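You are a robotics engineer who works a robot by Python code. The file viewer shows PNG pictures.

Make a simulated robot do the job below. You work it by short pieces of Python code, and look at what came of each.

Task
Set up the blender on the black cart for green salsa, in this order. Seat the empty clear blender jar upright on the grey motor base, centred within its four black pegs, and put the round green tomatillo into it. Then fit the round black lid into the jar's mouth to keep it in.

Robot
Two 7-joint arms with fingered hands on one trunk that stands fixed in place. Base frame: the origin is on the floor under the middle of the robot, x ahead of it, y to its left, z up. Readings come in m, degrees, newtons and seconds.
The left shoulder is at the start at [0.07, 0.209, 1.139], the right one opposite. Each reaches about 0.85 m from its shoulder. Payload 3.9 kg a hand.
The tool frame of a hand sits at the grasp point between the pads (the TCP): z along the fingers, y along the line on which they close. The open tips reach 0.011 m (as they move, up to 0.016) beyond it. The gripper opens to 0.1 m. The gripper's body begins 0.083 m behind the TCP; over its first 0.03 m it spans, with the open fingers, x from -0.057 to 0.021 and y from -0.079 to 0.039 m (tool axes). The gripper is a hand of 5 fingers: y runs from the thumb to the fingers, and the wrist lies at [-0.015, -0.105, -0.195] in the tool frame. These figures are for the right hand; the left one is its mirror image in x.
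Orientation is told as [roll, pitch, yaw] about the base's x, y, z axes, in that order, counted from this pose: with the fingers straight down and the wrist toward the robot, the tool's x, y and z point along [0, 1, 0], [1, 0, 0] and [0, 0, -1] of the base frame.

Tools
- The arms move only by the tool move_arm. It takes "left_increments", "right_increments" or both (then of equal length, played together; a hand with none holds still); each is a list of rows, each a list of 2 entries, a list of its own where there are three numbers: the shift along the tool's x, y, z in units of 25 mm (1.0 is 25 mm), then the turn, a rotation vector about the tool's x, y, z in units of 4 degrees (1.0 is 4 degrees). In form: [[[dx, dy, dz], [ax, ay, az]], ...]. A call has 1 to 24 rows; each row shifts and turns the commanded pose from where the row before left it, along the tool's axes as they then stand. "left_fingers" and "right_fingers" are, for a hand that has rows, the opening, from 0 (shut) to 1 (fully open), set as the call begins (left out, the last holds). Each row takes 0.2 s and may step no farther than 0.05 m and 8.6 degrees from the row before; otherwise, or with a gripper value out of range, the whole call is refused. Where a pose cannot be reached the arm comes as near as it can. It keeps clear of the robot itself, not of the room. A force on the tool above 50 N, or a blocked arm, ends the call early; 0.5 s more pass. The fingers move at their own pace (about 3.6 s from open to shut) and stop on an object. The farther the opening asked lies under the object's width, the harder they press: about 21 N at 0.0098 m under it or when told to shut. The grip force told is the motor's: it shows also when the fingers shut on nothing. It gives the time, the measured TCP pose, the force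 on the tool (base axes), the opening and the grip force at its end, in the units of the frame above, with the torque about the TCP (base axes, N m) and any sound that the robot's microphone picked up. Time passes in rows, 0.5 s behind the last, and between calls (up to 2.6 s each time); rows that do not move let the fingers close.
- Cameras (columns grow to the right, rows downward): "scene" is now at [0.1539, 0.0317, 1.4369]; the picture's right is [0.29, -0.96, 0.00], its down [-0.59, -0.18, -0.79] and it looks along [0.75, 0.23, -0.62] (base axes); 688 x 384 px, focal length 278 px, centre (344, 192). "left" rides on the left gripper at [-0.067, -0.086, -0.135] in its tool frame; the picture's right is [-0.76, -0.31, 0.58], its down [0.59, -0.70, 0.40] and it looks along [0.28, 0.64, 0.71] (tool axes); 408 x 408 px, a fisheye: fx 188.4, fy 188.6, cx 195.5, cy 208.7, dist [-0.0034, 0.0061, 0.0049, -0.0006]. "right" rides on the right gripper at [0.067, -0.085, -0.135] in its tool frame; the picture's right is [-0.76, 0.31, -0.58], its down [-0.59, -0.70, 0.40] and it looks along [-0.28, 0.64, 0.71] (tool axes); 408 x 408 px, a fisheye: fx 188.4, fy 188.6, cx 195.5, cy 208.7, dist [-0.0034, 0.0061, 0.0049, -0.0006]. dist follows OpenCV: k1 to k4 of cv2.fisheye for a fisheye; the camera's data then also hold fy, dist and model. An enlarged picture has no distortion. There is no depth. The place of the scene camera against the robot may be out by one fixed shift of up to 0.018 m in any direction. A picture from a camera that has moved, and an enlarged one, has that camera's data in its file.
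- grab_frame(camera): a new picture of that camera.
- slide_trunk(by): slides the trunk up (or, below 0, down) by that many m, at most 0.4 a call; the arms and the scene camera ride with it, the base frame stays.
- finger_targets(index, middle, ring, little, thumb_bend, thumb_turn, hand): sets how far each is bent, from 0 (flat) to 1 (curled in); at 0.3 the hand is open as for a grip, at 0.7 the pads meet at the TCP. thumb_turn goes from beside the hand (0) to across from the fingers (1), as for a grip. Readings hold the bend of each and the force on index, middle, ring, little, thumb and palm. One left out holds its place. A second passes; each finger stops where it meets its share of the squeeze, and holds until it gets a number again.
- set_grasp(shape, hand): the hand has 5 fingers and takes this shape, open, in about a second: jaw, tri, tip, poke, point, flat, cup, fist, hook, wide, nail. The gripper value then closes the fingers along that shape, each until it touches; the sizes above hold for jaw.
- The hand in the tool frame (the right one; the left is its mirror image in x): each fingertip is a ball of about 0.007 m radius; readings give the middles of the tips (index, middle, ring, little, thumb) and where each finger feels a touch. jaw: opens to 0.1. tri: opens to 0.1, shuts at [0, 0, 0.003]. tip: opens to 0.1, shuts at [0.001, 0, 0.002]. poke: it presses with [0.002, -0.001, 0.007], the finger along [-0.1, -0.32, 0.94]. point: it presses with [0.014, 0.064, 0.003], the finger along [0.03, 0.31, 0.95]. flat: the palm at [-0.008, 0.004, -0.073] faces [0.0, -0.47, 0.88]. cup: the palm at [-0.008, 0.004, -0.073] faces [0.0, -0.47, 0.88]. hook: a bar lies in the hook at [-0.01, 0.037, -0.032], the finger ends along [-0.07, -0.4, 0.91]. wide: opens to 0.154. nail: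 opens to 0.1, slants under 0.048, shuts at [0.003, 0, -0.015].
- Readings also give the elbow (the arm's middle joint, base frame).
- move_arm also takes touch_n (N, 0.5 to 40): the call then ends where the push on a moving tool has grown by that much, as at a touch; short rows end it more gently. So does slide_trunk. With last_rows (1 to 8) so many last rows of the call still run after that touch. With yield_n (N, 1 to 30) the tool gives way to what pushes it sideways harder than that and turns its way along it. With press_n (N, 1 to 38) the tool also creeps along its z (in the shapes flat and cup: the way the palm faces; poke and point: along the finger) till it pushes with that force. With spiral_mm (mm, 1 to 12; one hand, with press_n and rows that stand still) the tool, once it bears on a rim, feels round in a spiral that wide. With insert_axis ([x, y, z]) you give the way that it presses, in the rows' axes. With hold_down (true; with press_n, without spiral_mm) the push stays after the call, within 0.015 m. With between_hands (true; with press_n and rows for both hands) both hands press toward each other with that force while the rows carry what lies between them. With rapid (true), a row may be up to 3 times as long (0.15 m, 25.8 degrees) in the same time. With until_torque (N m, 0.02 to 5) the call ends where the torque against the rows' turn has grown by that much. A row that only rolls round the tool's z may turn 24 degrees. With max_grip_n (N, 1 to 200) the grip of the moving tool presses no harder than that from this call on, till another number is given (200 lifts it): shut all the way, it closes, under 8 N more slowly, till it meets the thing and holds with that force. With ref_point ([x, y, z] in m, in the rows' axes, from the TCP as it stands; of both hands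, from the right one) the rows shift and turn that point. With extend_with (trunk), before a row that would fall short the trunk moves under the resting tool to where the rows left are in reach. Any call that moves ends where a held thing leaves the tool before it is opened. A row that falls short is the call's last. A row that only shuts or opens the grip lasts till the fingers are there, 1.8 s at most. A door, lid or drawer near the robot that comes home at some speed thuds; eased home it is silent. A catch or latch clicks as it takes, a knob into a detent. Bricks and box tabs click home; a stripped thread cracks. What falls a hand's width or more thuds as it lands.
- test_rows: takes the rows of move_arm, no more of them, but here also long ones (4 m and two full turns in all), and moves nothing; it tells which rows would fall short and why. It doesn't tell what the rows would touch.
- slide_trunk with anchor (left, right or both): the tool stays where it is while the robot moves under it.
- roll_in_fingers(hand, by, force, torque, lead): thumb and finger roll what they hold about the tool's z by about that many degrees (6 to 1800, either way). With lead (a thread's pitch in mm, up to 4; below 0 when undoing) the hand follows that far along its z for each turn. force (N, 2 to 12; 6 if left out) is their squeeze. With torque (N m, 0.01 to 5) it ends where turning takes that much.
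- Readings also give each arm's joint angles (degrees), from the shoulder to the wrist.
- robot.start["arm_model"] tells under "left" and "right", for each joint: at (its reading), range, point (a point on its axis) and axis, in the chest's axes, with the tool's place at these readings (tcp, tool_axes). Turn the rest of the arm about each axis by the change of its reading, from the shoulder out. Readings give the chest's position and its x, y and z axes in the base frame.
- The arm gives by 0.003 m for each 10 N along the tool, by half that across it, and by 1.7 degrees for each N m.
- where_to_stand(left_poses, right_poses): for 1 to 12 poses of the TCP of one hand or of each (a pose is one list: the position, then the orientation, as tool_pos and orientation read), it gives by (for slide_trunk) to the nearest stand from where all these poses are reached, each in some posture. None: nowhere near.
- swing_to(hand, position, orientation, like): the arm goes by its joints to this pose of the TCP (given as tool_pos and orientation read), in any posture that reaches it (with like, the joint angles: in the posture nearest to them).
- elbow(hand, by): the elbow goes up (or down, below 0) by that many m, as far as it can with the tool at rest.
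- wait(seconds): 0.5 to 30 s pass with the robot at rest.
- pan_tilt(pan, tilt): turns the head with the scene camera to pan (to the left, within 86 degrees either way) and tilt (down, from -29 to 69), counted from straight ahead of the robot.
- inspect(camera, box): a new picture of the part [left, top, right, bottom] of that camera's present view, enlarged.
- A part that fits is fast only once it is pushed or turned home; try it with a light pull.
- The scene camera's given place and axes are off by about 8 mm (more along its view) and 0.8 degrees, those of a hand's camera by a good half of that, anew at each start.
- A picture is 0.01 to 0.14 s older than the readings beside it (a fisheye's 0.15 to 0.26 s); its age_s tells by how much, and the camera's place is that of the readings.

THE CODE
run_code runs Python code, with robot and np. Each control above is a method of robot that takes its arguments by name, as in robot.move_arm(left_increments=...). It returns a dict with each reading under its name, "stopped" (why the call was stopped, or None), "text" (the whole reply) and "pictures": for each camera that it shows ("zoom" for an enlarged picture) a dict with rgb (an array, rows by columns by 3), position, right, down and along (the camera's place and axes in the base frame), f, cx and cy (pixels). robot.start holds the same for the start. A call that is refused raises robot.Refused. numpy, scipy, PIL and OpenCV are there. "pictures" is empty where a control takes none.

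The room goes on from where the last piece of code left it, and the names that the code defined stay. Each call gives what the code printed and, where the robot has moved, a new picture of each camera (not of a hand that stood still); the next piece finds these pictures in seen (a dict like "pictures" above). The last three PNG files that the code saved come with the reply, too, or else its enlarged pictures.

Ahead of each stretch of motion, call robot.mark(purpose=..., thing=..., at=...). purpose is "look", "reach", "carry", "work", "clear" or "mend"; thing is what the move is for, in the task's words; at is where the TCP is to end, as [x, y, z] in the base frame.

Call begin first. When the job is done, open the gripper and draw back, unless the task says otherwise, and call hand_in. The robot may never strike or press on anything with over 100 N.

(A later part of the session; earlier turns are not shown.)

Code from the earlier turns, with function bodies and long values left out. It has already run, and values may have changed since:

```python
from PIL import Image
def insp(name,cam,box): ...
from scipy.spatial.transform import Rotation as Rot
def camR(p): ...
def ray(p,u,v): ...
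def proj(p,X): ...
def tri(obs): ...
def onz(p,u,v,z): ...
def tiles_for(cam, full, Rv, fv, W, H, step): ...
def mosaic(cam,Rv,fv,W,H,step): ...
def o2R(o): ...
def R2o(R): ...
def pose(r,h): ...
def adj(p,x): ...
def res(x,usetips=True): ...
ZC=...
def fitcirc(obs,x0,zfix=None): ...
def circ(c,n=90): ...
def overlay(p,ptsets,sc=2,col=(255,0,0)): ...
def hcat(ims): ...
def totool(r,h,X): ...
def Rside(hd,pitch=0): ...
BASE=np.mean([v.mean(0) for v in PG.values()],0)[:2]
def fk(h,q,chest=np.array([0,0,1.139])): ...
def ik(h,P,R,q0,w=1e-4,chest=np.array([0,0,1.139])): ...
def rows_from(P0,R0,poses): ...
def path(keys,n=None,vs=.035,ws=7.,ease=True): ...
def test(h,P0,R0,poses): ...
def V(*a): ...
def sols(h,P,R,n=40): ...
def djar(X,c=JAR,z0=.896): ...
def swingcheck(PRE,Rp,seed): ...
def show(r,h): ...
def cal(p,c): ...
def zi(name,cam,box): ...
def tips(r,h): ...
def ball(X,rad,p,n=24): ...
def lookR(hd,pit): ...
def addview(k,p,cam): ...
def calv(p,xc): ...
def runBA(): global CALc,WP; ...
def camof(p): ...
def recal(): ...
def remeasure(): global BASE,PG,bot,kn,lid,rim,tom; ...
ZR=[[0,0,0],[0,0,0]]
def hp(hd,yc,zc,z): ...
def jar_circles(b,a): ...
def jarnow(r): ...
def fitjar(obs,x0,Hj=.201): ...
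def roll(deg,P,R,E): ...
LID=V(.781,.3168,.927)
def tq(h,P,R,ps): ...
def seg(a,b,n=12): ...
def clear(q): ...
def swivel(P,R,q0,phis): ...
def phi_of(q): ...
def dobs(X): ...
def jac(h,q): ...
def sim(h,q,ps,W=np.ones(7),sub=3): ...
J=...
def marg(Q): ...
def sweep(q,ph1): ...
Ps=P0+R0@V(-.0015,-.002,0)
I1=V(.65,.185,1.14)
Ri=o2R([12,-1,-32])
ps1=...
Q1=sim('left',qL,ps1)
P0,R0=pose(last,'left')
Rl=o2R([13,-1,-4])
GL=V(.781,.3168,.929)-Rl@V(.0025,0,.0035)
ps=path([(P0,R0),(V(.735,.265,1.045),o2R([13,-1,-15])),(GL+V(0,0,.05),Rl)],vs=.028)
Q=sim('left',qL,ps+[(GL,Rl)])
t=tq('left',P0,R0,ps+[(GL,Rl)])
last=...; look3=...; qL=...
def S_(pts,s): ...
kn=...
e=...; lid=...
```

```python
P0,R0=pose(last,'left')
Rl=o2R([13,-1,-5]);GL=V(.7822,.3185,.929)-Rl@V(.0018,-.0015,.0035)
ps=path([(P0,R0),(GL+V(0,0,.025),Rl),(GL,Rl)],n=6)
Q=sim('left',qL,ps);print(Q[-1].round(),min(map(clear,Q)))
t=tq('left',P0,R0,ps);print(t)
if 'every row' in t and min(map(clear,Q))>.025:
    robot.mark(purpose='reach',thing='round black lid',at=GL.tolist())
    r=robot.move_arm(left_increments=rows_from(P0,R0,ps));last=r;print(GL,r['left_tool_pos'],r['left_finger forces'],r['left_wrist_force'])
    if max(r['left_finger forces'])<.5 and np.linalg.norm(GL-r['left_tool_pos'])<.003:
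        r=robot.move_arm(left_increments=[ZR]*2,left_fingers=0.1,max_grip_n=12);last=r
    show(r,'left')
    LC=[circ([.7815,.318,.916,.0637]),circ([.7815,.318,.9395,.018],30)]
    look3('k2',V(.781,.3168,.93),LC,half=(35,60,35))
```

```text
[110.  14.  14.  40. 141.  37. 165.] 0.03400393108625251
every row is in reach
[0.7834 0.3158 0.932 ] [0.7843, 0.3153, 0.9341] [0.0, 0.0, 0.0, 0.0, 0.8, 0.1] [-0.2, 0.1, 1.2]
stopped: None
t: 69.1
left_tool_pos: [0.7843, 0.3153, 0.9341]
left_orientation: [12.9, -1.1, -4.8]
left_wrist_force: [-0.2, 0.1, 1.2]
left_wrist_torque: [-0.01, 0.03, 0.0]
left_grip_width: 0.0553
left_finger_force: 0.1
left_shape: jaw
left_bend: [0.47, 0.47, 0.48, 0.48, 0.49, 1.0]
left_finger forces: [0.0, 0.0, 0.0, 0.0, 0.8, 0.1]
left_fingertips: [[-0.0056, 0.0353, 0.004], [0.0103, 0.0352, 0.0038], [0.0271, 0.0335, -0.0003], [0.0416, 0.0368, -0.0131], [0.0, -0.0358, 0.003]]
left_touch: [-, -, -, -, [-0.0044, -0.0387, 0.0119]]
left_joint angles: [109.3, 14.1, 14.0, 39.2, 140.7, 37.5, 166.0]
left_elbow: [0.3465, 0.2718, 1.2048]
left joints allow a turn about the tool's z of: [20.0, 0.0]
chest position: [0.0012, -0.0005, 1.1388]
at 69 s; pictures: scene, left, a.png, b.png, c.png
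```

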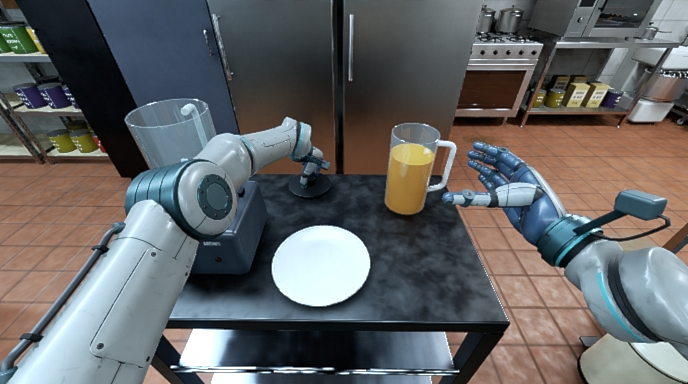

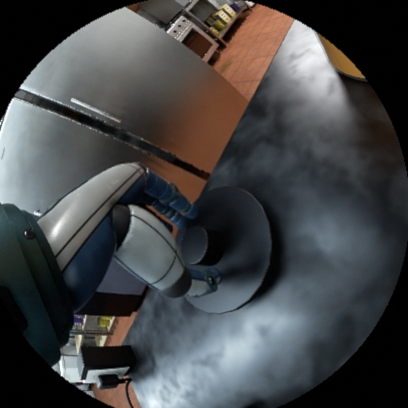

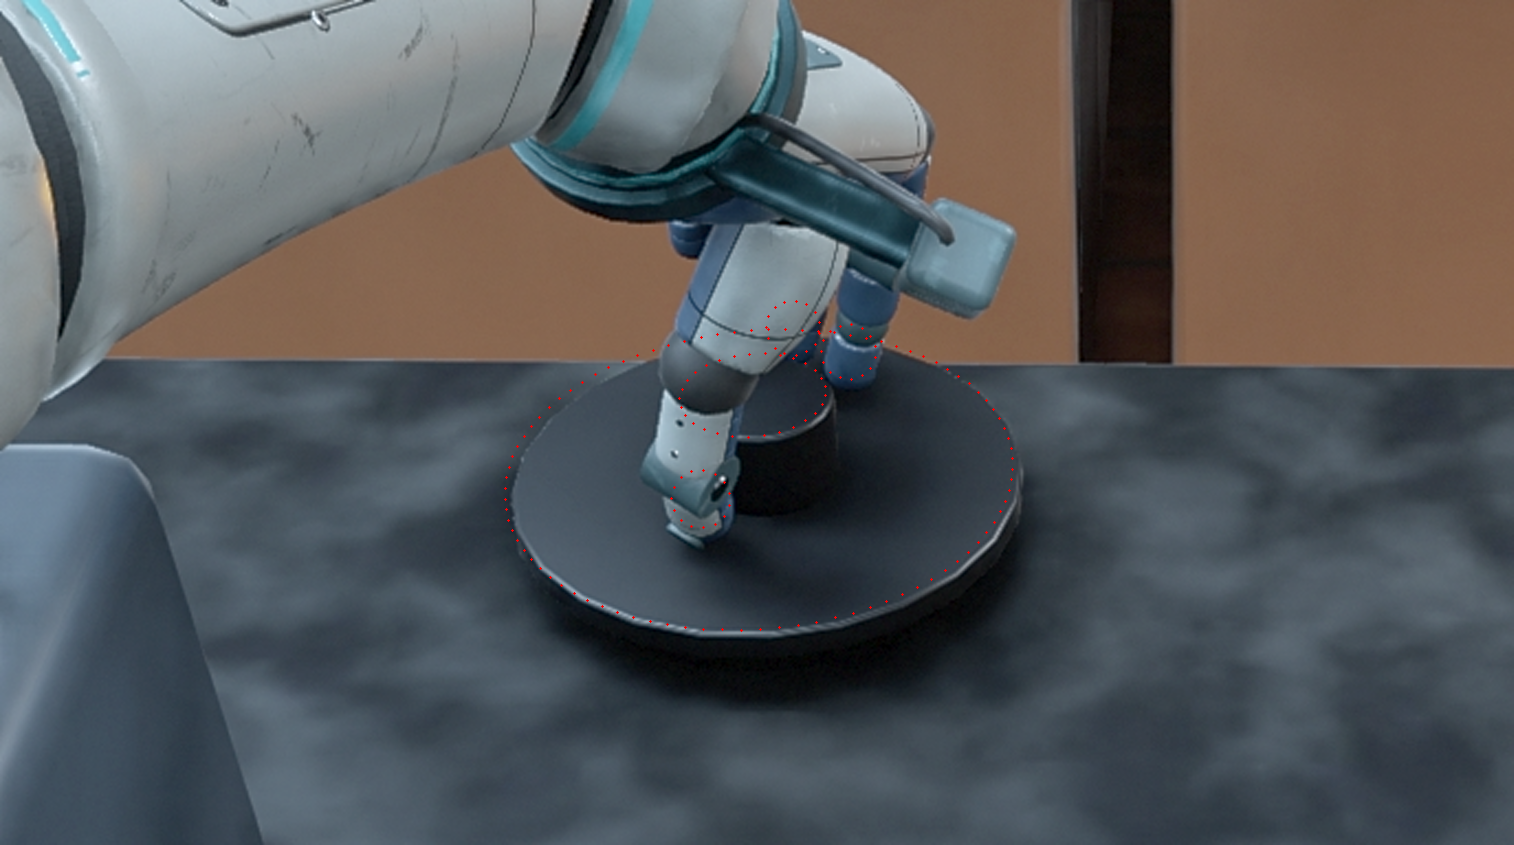

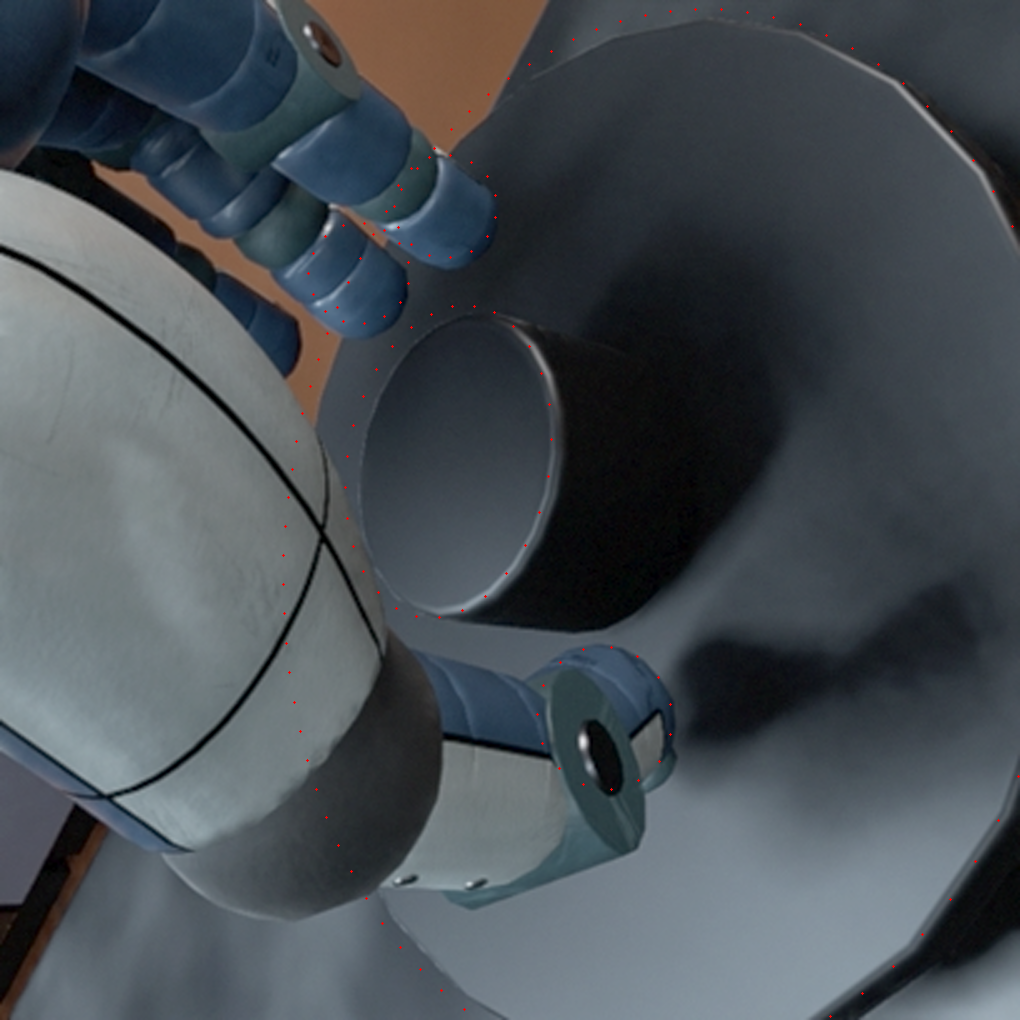

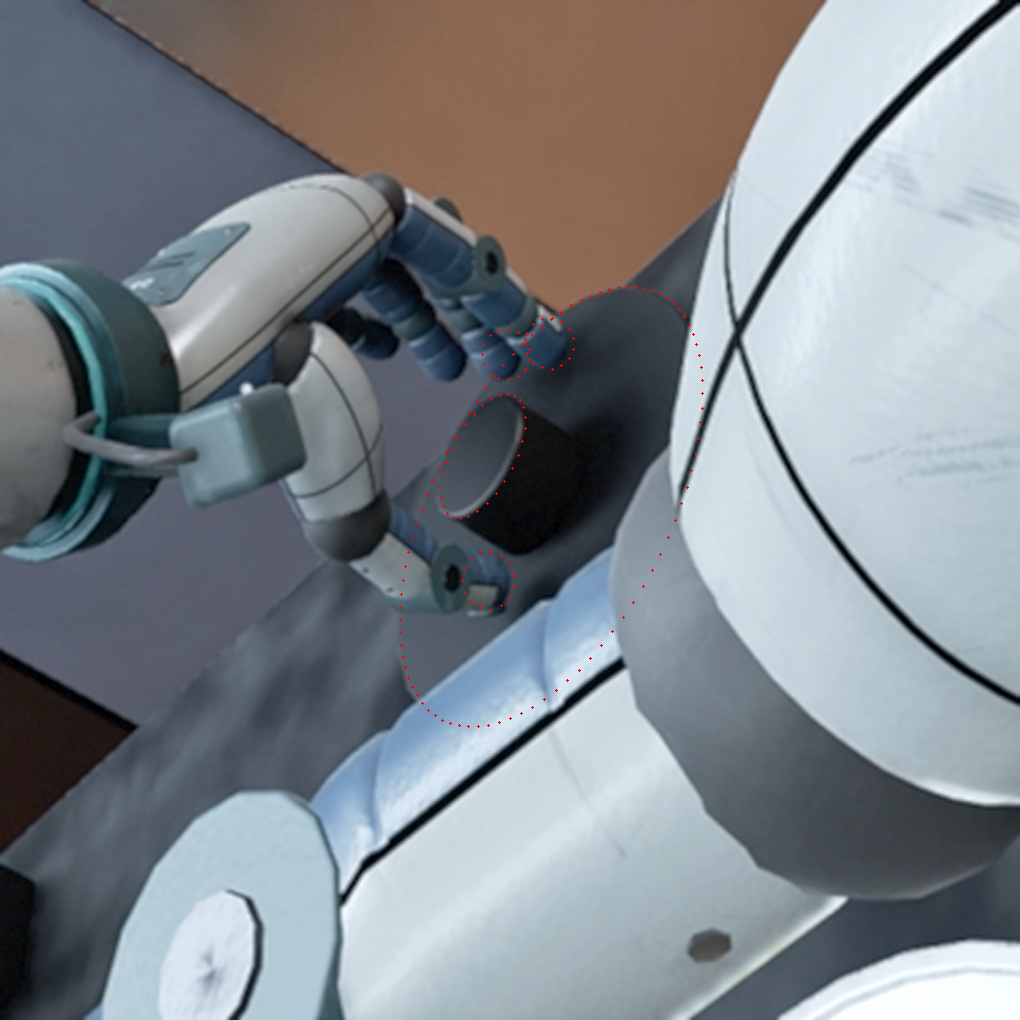

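```python
P0,R0=pose(last,'left')
r=robot.move_arm(left_increments=rows_from(P0,R0,[(P0+V(-.0008,0,.0022),R0)]));last=r;print(r['left_tool_pos'],r['left_finger forces'])
if max(r['left_finger forces'])<.4:
    r=robot.move_arm(left_increments=[ZR]*2,left_fingers=0.1,max_grip_n=12);last=r
show(r,'left')
look3('k3',V(.781,.3168,.93),LC,half=(35,70,35))
```

```text
[0.782, 0.3151, 0.9372] [0.0, 0.0, 0.0, 0.0, 0.0, 0.1]
stopped: None
t: 71.3
left_tool_pos: [0.7821, 0.3151, 0.9371]
left_orientation: [12.9, -1.1, -4.8]
left_wrist_force: [-0.2, -0.2, -0.5]
left_mean force: [0.04, -0.01, 0.16]
left_wrist_torque: [0.01, 0.03, 0.02]
left_grip_width: 0.0302
left_finger_force: 8.1
left_shape: jaw
left_bend: [0.63, 0.64, 0.66, 0.66, 0.55, 1.0]
left_finger forces: [4.7, 1.8, 0.0, 0.0, 6.2, 0.0]
left_fingertips: [[-0.0056, 0.0167, 0.0027], [0.0107, 0.0154, 0.0027], [0.0272, 0.0124, 0.001], [0.0423, 0.015, -0.0124], [0.0003, -0.0274, 0.0032]]
left_touch: [[-0.0045, 0.0134, 0.0041], [0.008, 0.0109, 0.0026], -, -, [-0.0005, -0.0229, 0.0019]]
left_joint angles: [110.0, 14.2, 13.9, 40.0, 140.6, 37.4, 166.2]
left_elbow: [0.3452, 0.2708, 1.2076]
left joints allow a turn about the tool's z of: [20.0, 0.0]
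chest position: [0.0011, -0.0006, 1.1388]
at 71 s; pictures: scene, left, a.png, b.png, c.png
```

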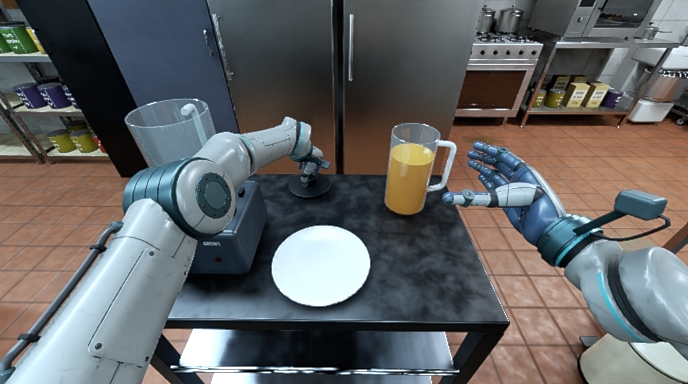

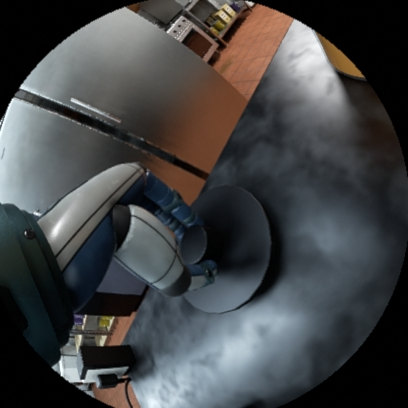

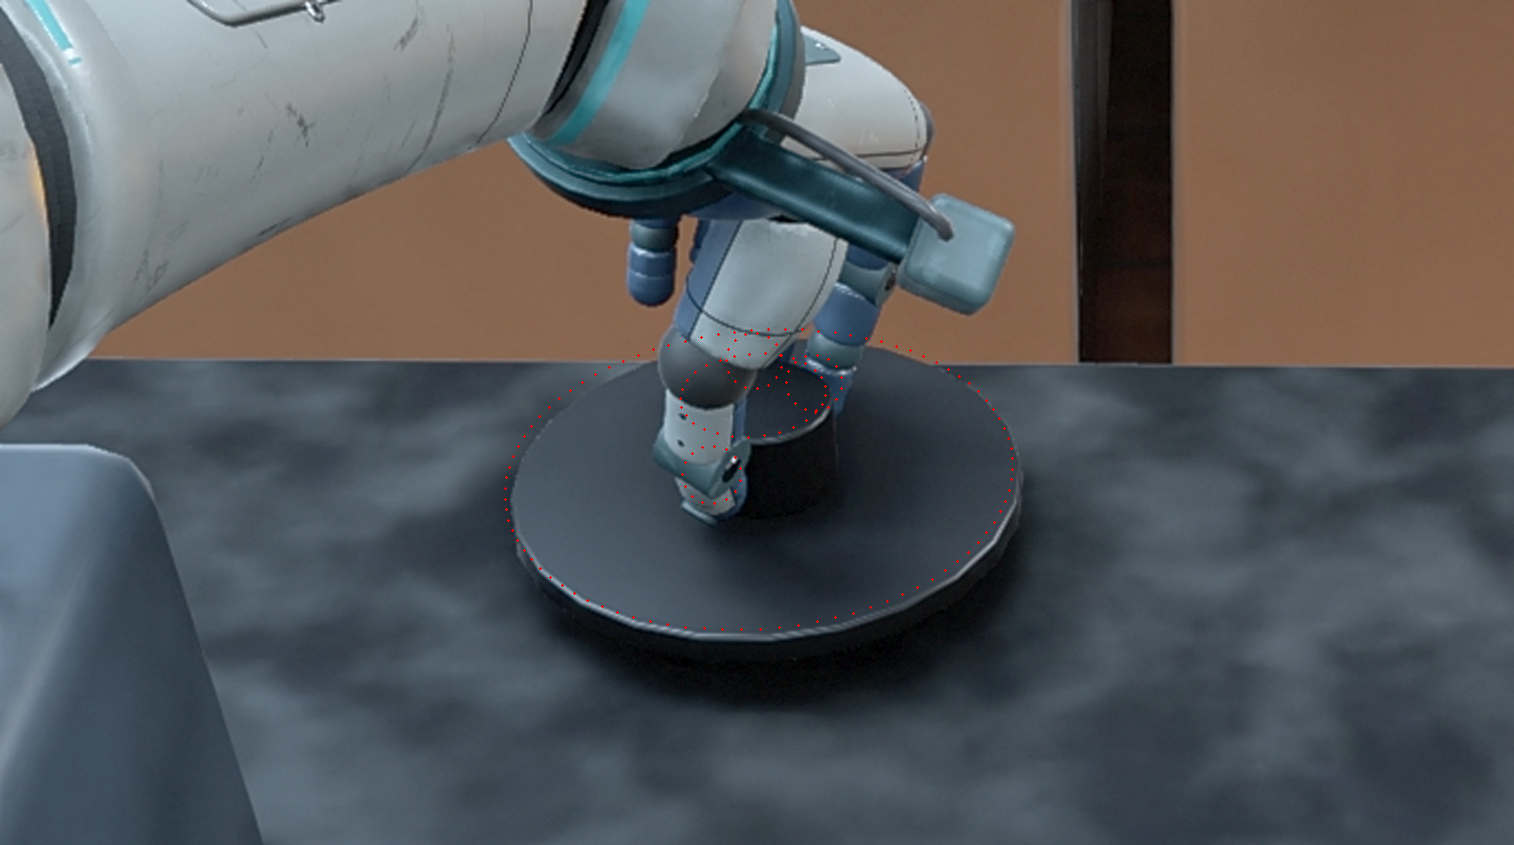

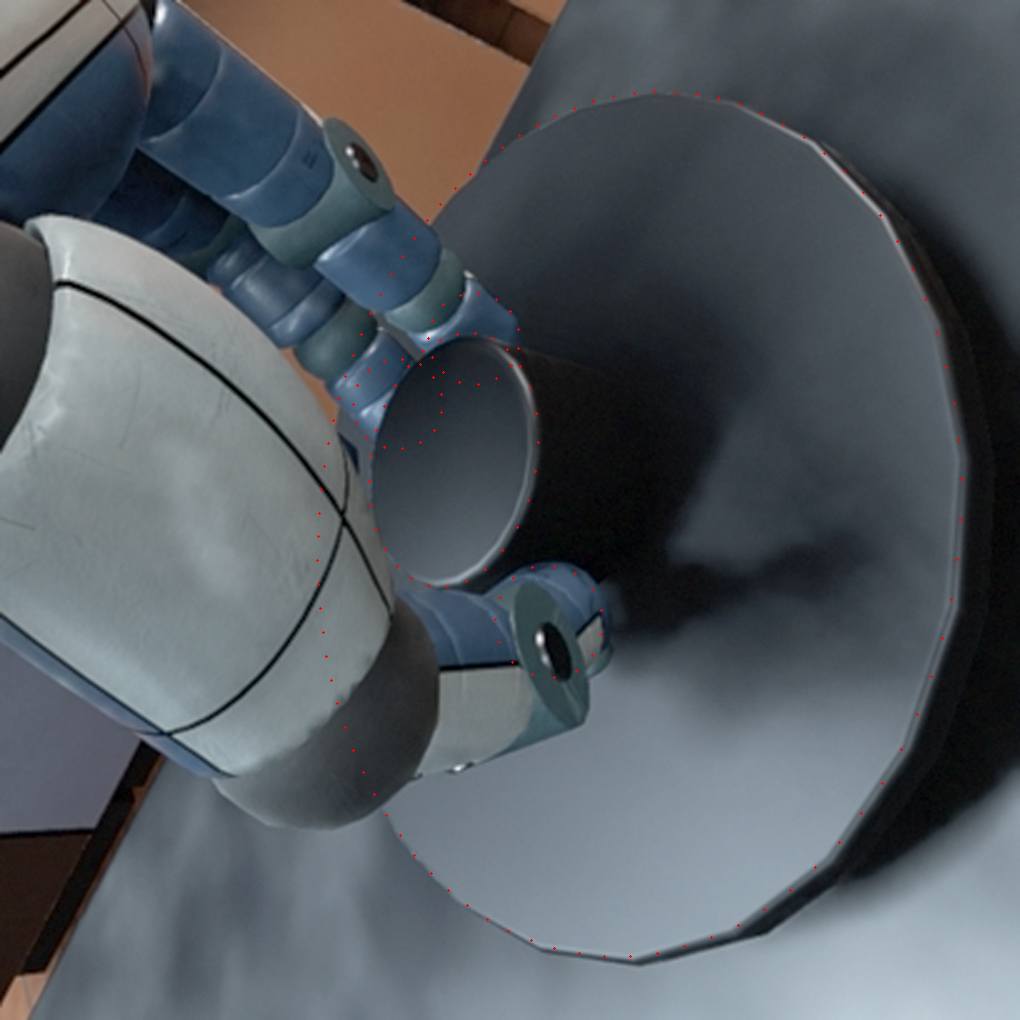

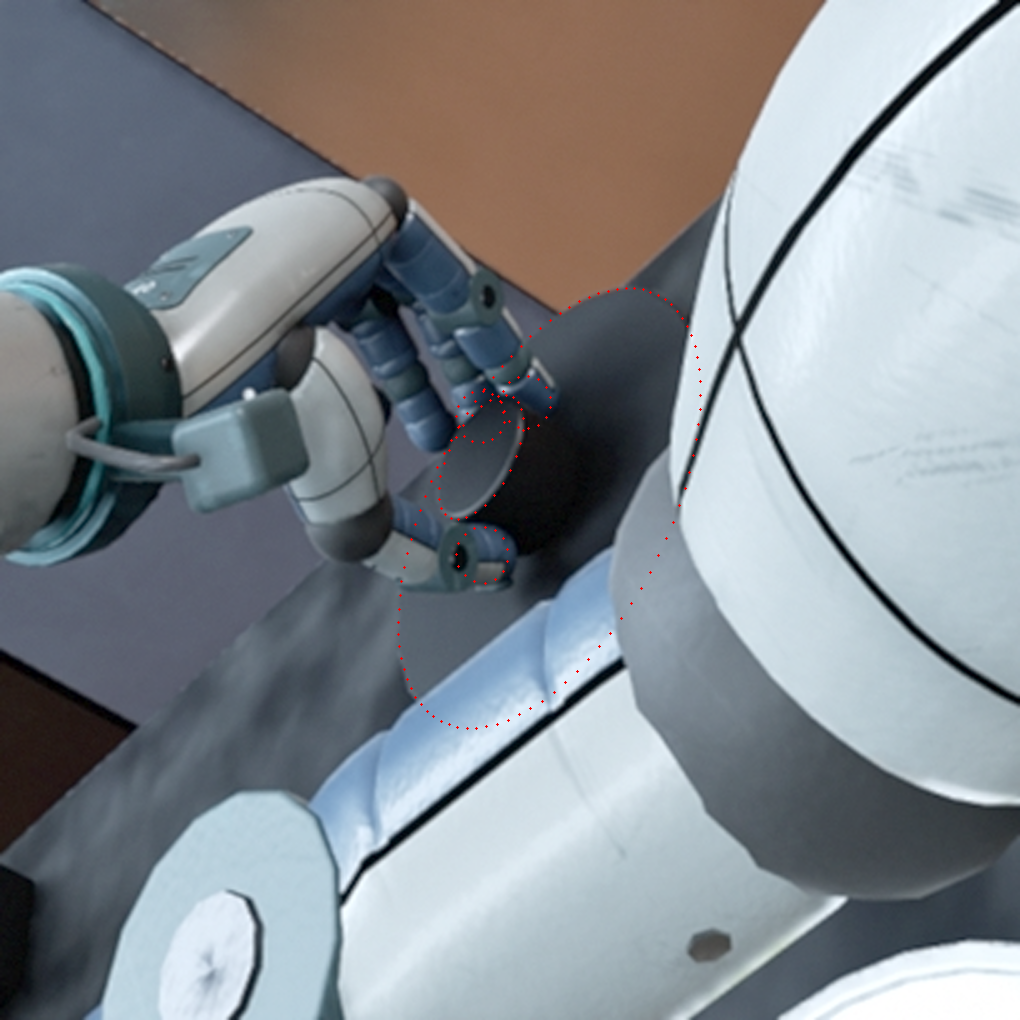

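```python
P0,R0=pose(last,'left');LG=last
lc=totool(LG,'left',V(.7805,.3178,.916));la=V(0,0,1)@R0
def lidsets(c,a):
    u=np.cross(a,[0,1,0]);u/=np.linalg.norm(u);v=np.cross(a,u);t=np.linspace(0,2*np.pi,90);K=np.outer(np.cos(t),u)+np.outer(np.sin(t),v)
    return [c+.0637*K,c+.0235*a+.018*K[::3]]
def lidnow(r): P,R=pose(r,'left');return P+R@lc,R@la
def yawed(d): return Rot.from_euler('z',d,degrees=True).as_matrix()@pose(LG,'left')[1]
robot.mark(purpose='carry',thing='round black lid',at=[.503,.426,1.266])
ps=[(P0+V(-dx,-dx,dz),yawed(-y)) for dx,dz,y in((0,.003,0),(.001,.01,0),(.003,.022,.5),(.006,.035,1.5))]
r=robot.move_arm(left_increments=rows_from(P0,R0,ps));show(r,'left');last=r
look3('k4',lidnow(last)[0]+V(0,0,.005),lidsets(*lidnow(last)),half=(35,75,35))
P0,R0=pose(last,'left');qL=np.array(r['left_joint angles'])
for yf in(-20,-35):
    Rf=yawed(yf);OL=V(*BASE,1.237+.02+.025)-Rf@lc
    ps=path([(P0,R0),(V(.735,.27,1.05),yawed(-10)),(V(.65,.235,1.19),yawed(-22)),(V(.57,.29,1.30),yawed((yf-22)/2)),(OL+V(.005,-.015,.012),Rf),(OL,Rf)],vs=.03)
    Q=sim('left',qL,ps)
    for q,(p,R) in list(zip(Q,ps))[::2]: print(q.round(),round(phi_of(q)),round(clear(q),3),dobs(lidsets(p+R@lc-V(0,0,.02),R@la)[0]).min().round(3))
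    print(len(ps),tq('left',P0,R0,ps+[(OL-V(0,0,.04),Rf),(OL+V(0,0,.03),Rf)]))
```

```text
stopped: None
t: 72.6
left_tool_pos: [0.7771, 0.3071, 0.9709]
left_orientation: [12.9, -1.2, -6.2]
left_wrist_force: [-0.3, 0.7, -0.9]
left_wrist_torque: [-0.01, 0.0, -0.01]
left_grip_width: 0.024
left_finger_force: 11.9
left_shape: jaw
left_bend: [0.62, 0.64, 0.68, 0.69, 0.55, 1.0]
left_finger forces: [7.7, 4.1, 0.0, 0.0, 10.5, 0.0]
left_fingertips: [[-0.0055, 0.0169, 0.0038], [0.0111, 0.0153, 0.0041], [0.0273, 0.0097, -0.0006], [0.042, 0.0119, -0.0119], [0.0006, -0.028, 0.0033]]
left_touch: [[-0.0038, 0.0126, 0.0046], [0.0074, 0.0114, 0.0022], -, -, [0.0, -0.0232, 0.0033]]
left_joint angles: [115.7, 14.7, 14.0, 44.5, 139.6, 39.0, 165.2]
left_elbow: [0.3354, 0.2746, 1.2352]
left joints allow a turn about the tool's z of: [20.0, -10.0]
chest position: [0.0001, -0.0006, 1.1385]
[118.  15.  14.  48. 139.  38. 165.] 71 0.038 0.099
[128.  16.  14.  58. 139.  39. 163.] 68 0.045 0.089
[137.  18.  16.  66. 138.  41. 159.] 65 0.062 0.079
[146.  20.  17.  72. 137.  46. 155.] 63 0.09 0.082
[153.  22.  19.  75. 137.  52. 149.] 60 0.115 0.112
[160.  23.  19.  76. 136.  59. 145.] 58 0.109 0.102
[167.  25.  17.  75. 135.  68. 139.] 55 0.083 0.065
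[172.  27.  15.  75. 133.  74. 135.] 51 0.07 0.032
[178.  32.  11.  76. 131.  78. 129.] 45 0.061 0.032
[182.  36.   6.  73. 128.  83. 122.] 38 0.066 0.037
[184.  38.   3.  74. 127.  83. 120.] 35 0.054 0.025
21 every row is in reach
[118.  15.  14.  48. 139.  38. 165.] 71 0.038 0.099
[128.  16.  14.  58. 139.  39. 163.] 68 0.045 0.089
[137.  18.  16.  66. 138.  41. 159.] 65 0.062 0.079
[146.  20.  17.  72. 137.  46. 155.] 63 0.091 0.083
[153.  22.  19.  75. 137.  52. 149.] 60 0.115 0.112
[160.  24.  19.  76. 136.  60. 142.] 56 0.108 0.102
[166.  27.  19.  73. 135.  70. 133.] 52 0.08 0.065
[171.  30.  18.  73. 134.  77. 125.] 46 0.066 0.032
[175.  36.  15.  72. 131.  84. 116.] 38 0.061 0.032
[178.  40.  11.  68. 128.  92. 104.] 31 0.066 0.037
[180.  43.   9.  68. 127.  92. 101.] 28 0.054 0.025
21 every row is in reach
at 73 s; pictures: scene, left, a.png, b.png, c.png
```

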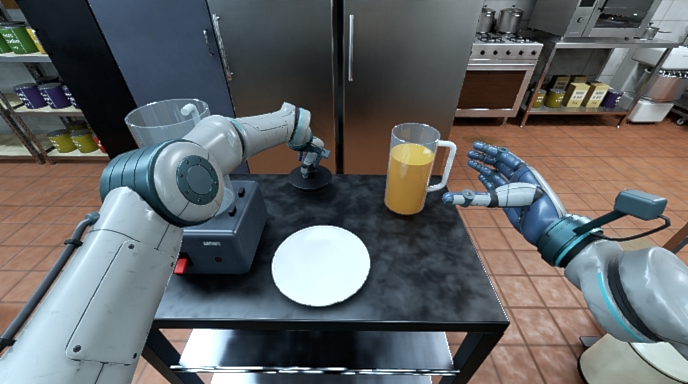

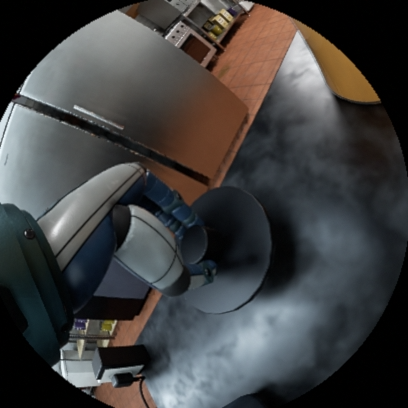

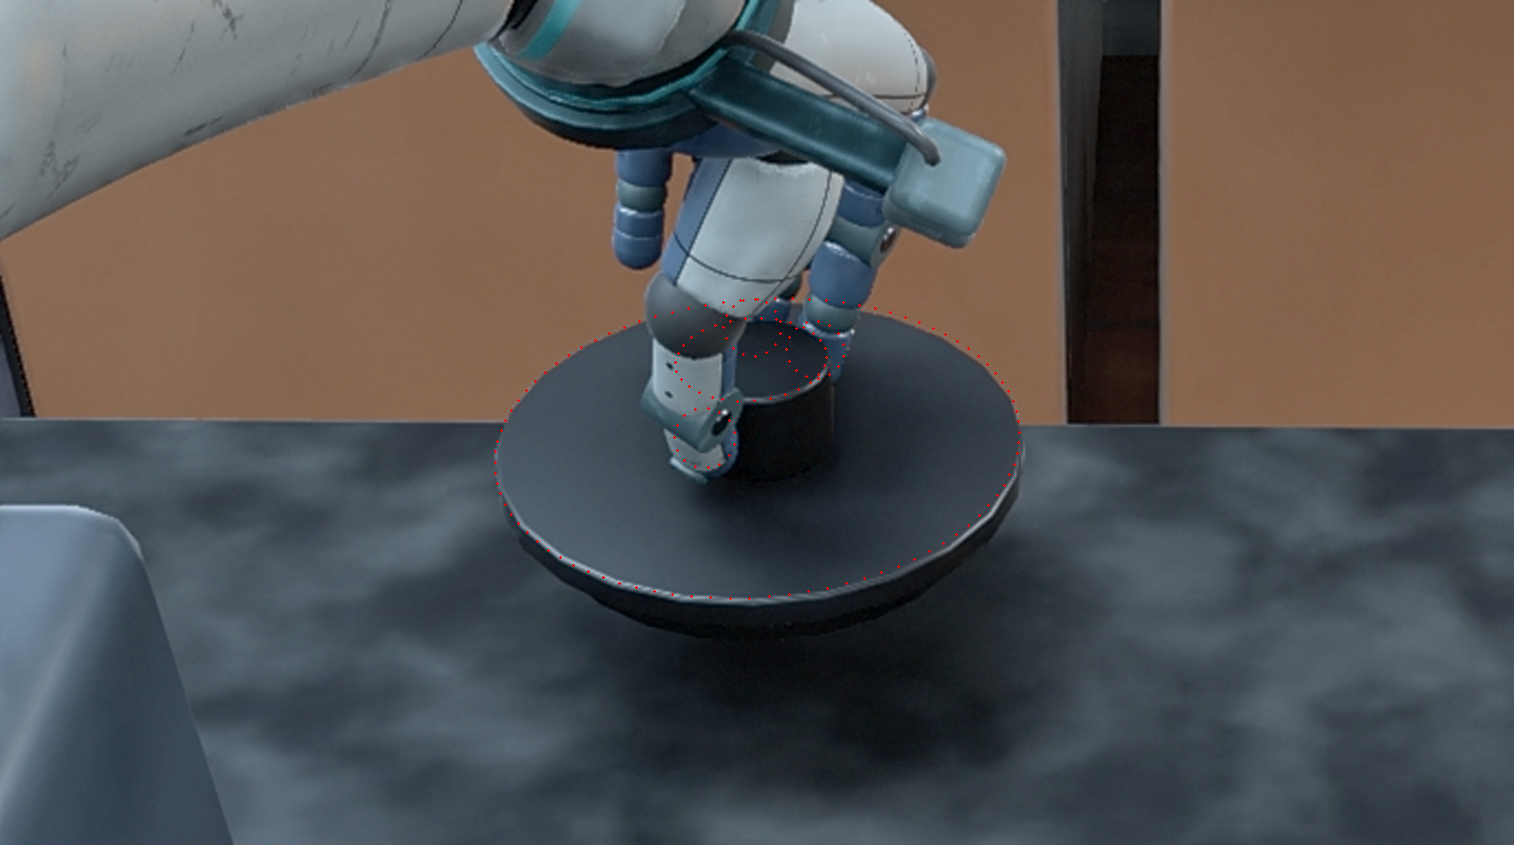

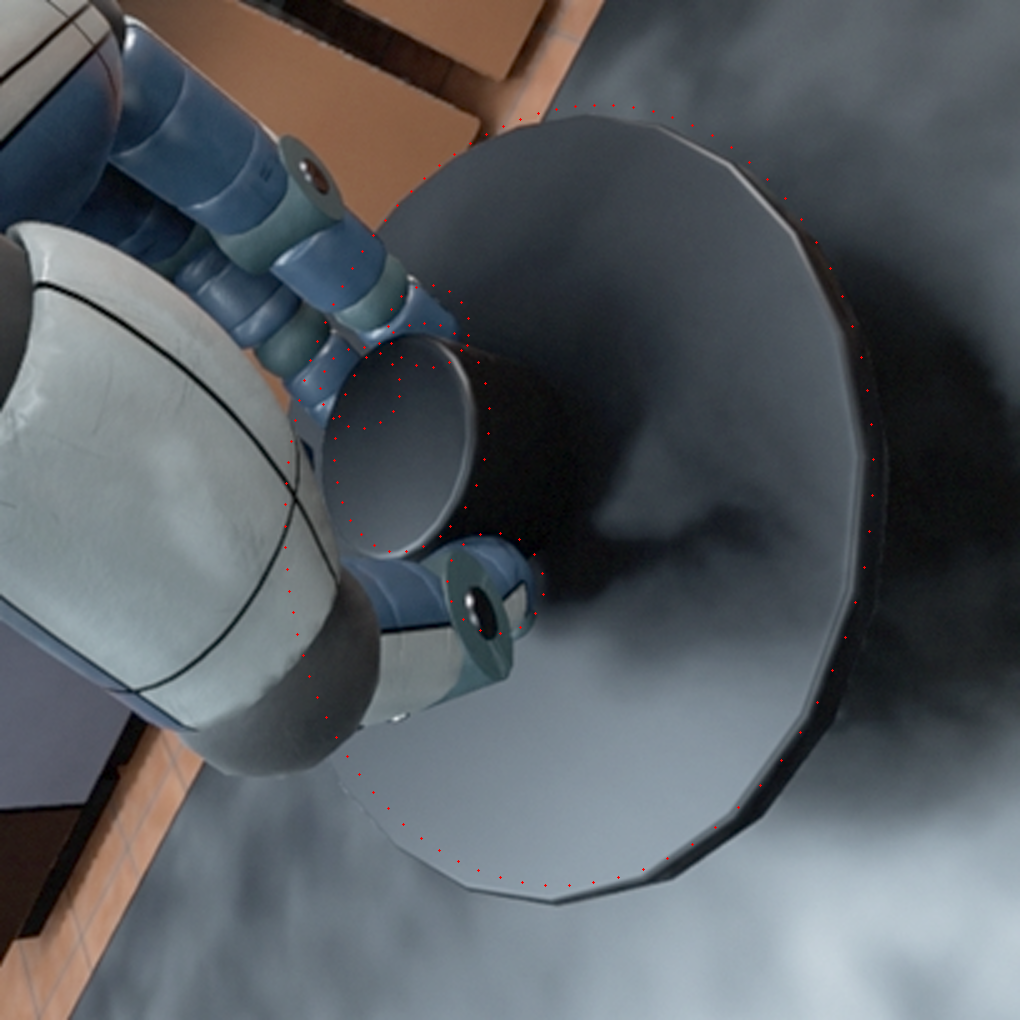

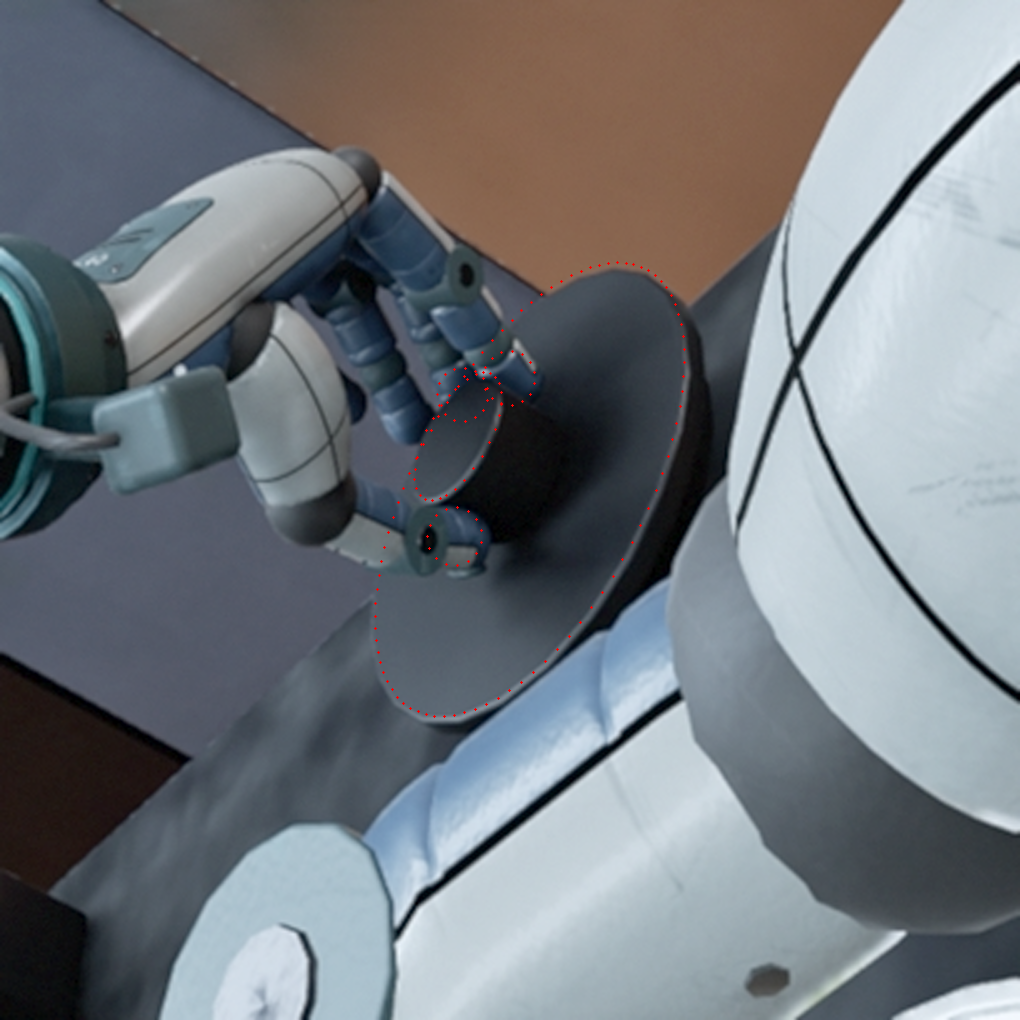

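```python
r=robot.move_arm(left_increments=rows_from(P0,R0,ps));show(r,'left');last=r;print(OL,lidnow(last))
look3('k5',V(*BASE,1.26),lidsets(*lidnow(last))+J,half=(55,85,40))
```

```text
stopped: None
t: 77.4
left_tool_pos: [0.5021, 0.4272, 1.3041]
left_orientation: [12.8, -0.8, -40.2]
left_wrist_force: [-0.5, -0.5, -1.4]
left_wrist_torque: [0.0, 0.01, -0.01]
left_grip_width: 0.0238
left_finger_force: 12.0
left_shape: jaw
left_bend: [0.61, 0.64, 0.68, 0.69, 0.55, 1.0]
left_finger forces: [7.7, 4.1, 0.1, 0.1, 10.5, 0.1]
left_fingertips: [[-0.0055, 0.0169, 0.0038], [0.0111, 0.0153, 0.0041], [0.0273, 0.0097, -0.0006], [0.042, 0.0119, -0.0119], [-0.0003, -0.0281, 0.0029]]
left_touch: [[-0.0037, 0.0134, 0.0044], [0.0084, 0.0114, 0.0033], -, -, [-0.0008, -0.0219, 0.0027]]
left_joint angles: [169.3, 56.7, 37.5, 66.4, 98.4, 104.0, 105.3]
left_elbow: [0.1256, 0.4396, 1.3041]
left joints allow a turn about the tool's z of: [30.0, -60.0]
chest position: [0.0002, -0.0006, 1.1385]
[0.5018 0.426  1.3031] (array([0.5023, 0.4304, 1.283 ]), array([ 0.0051, -0.002 ,  1.    ]))
at 77 s; pictures: scene, left, a.png, b.png, c.png
```

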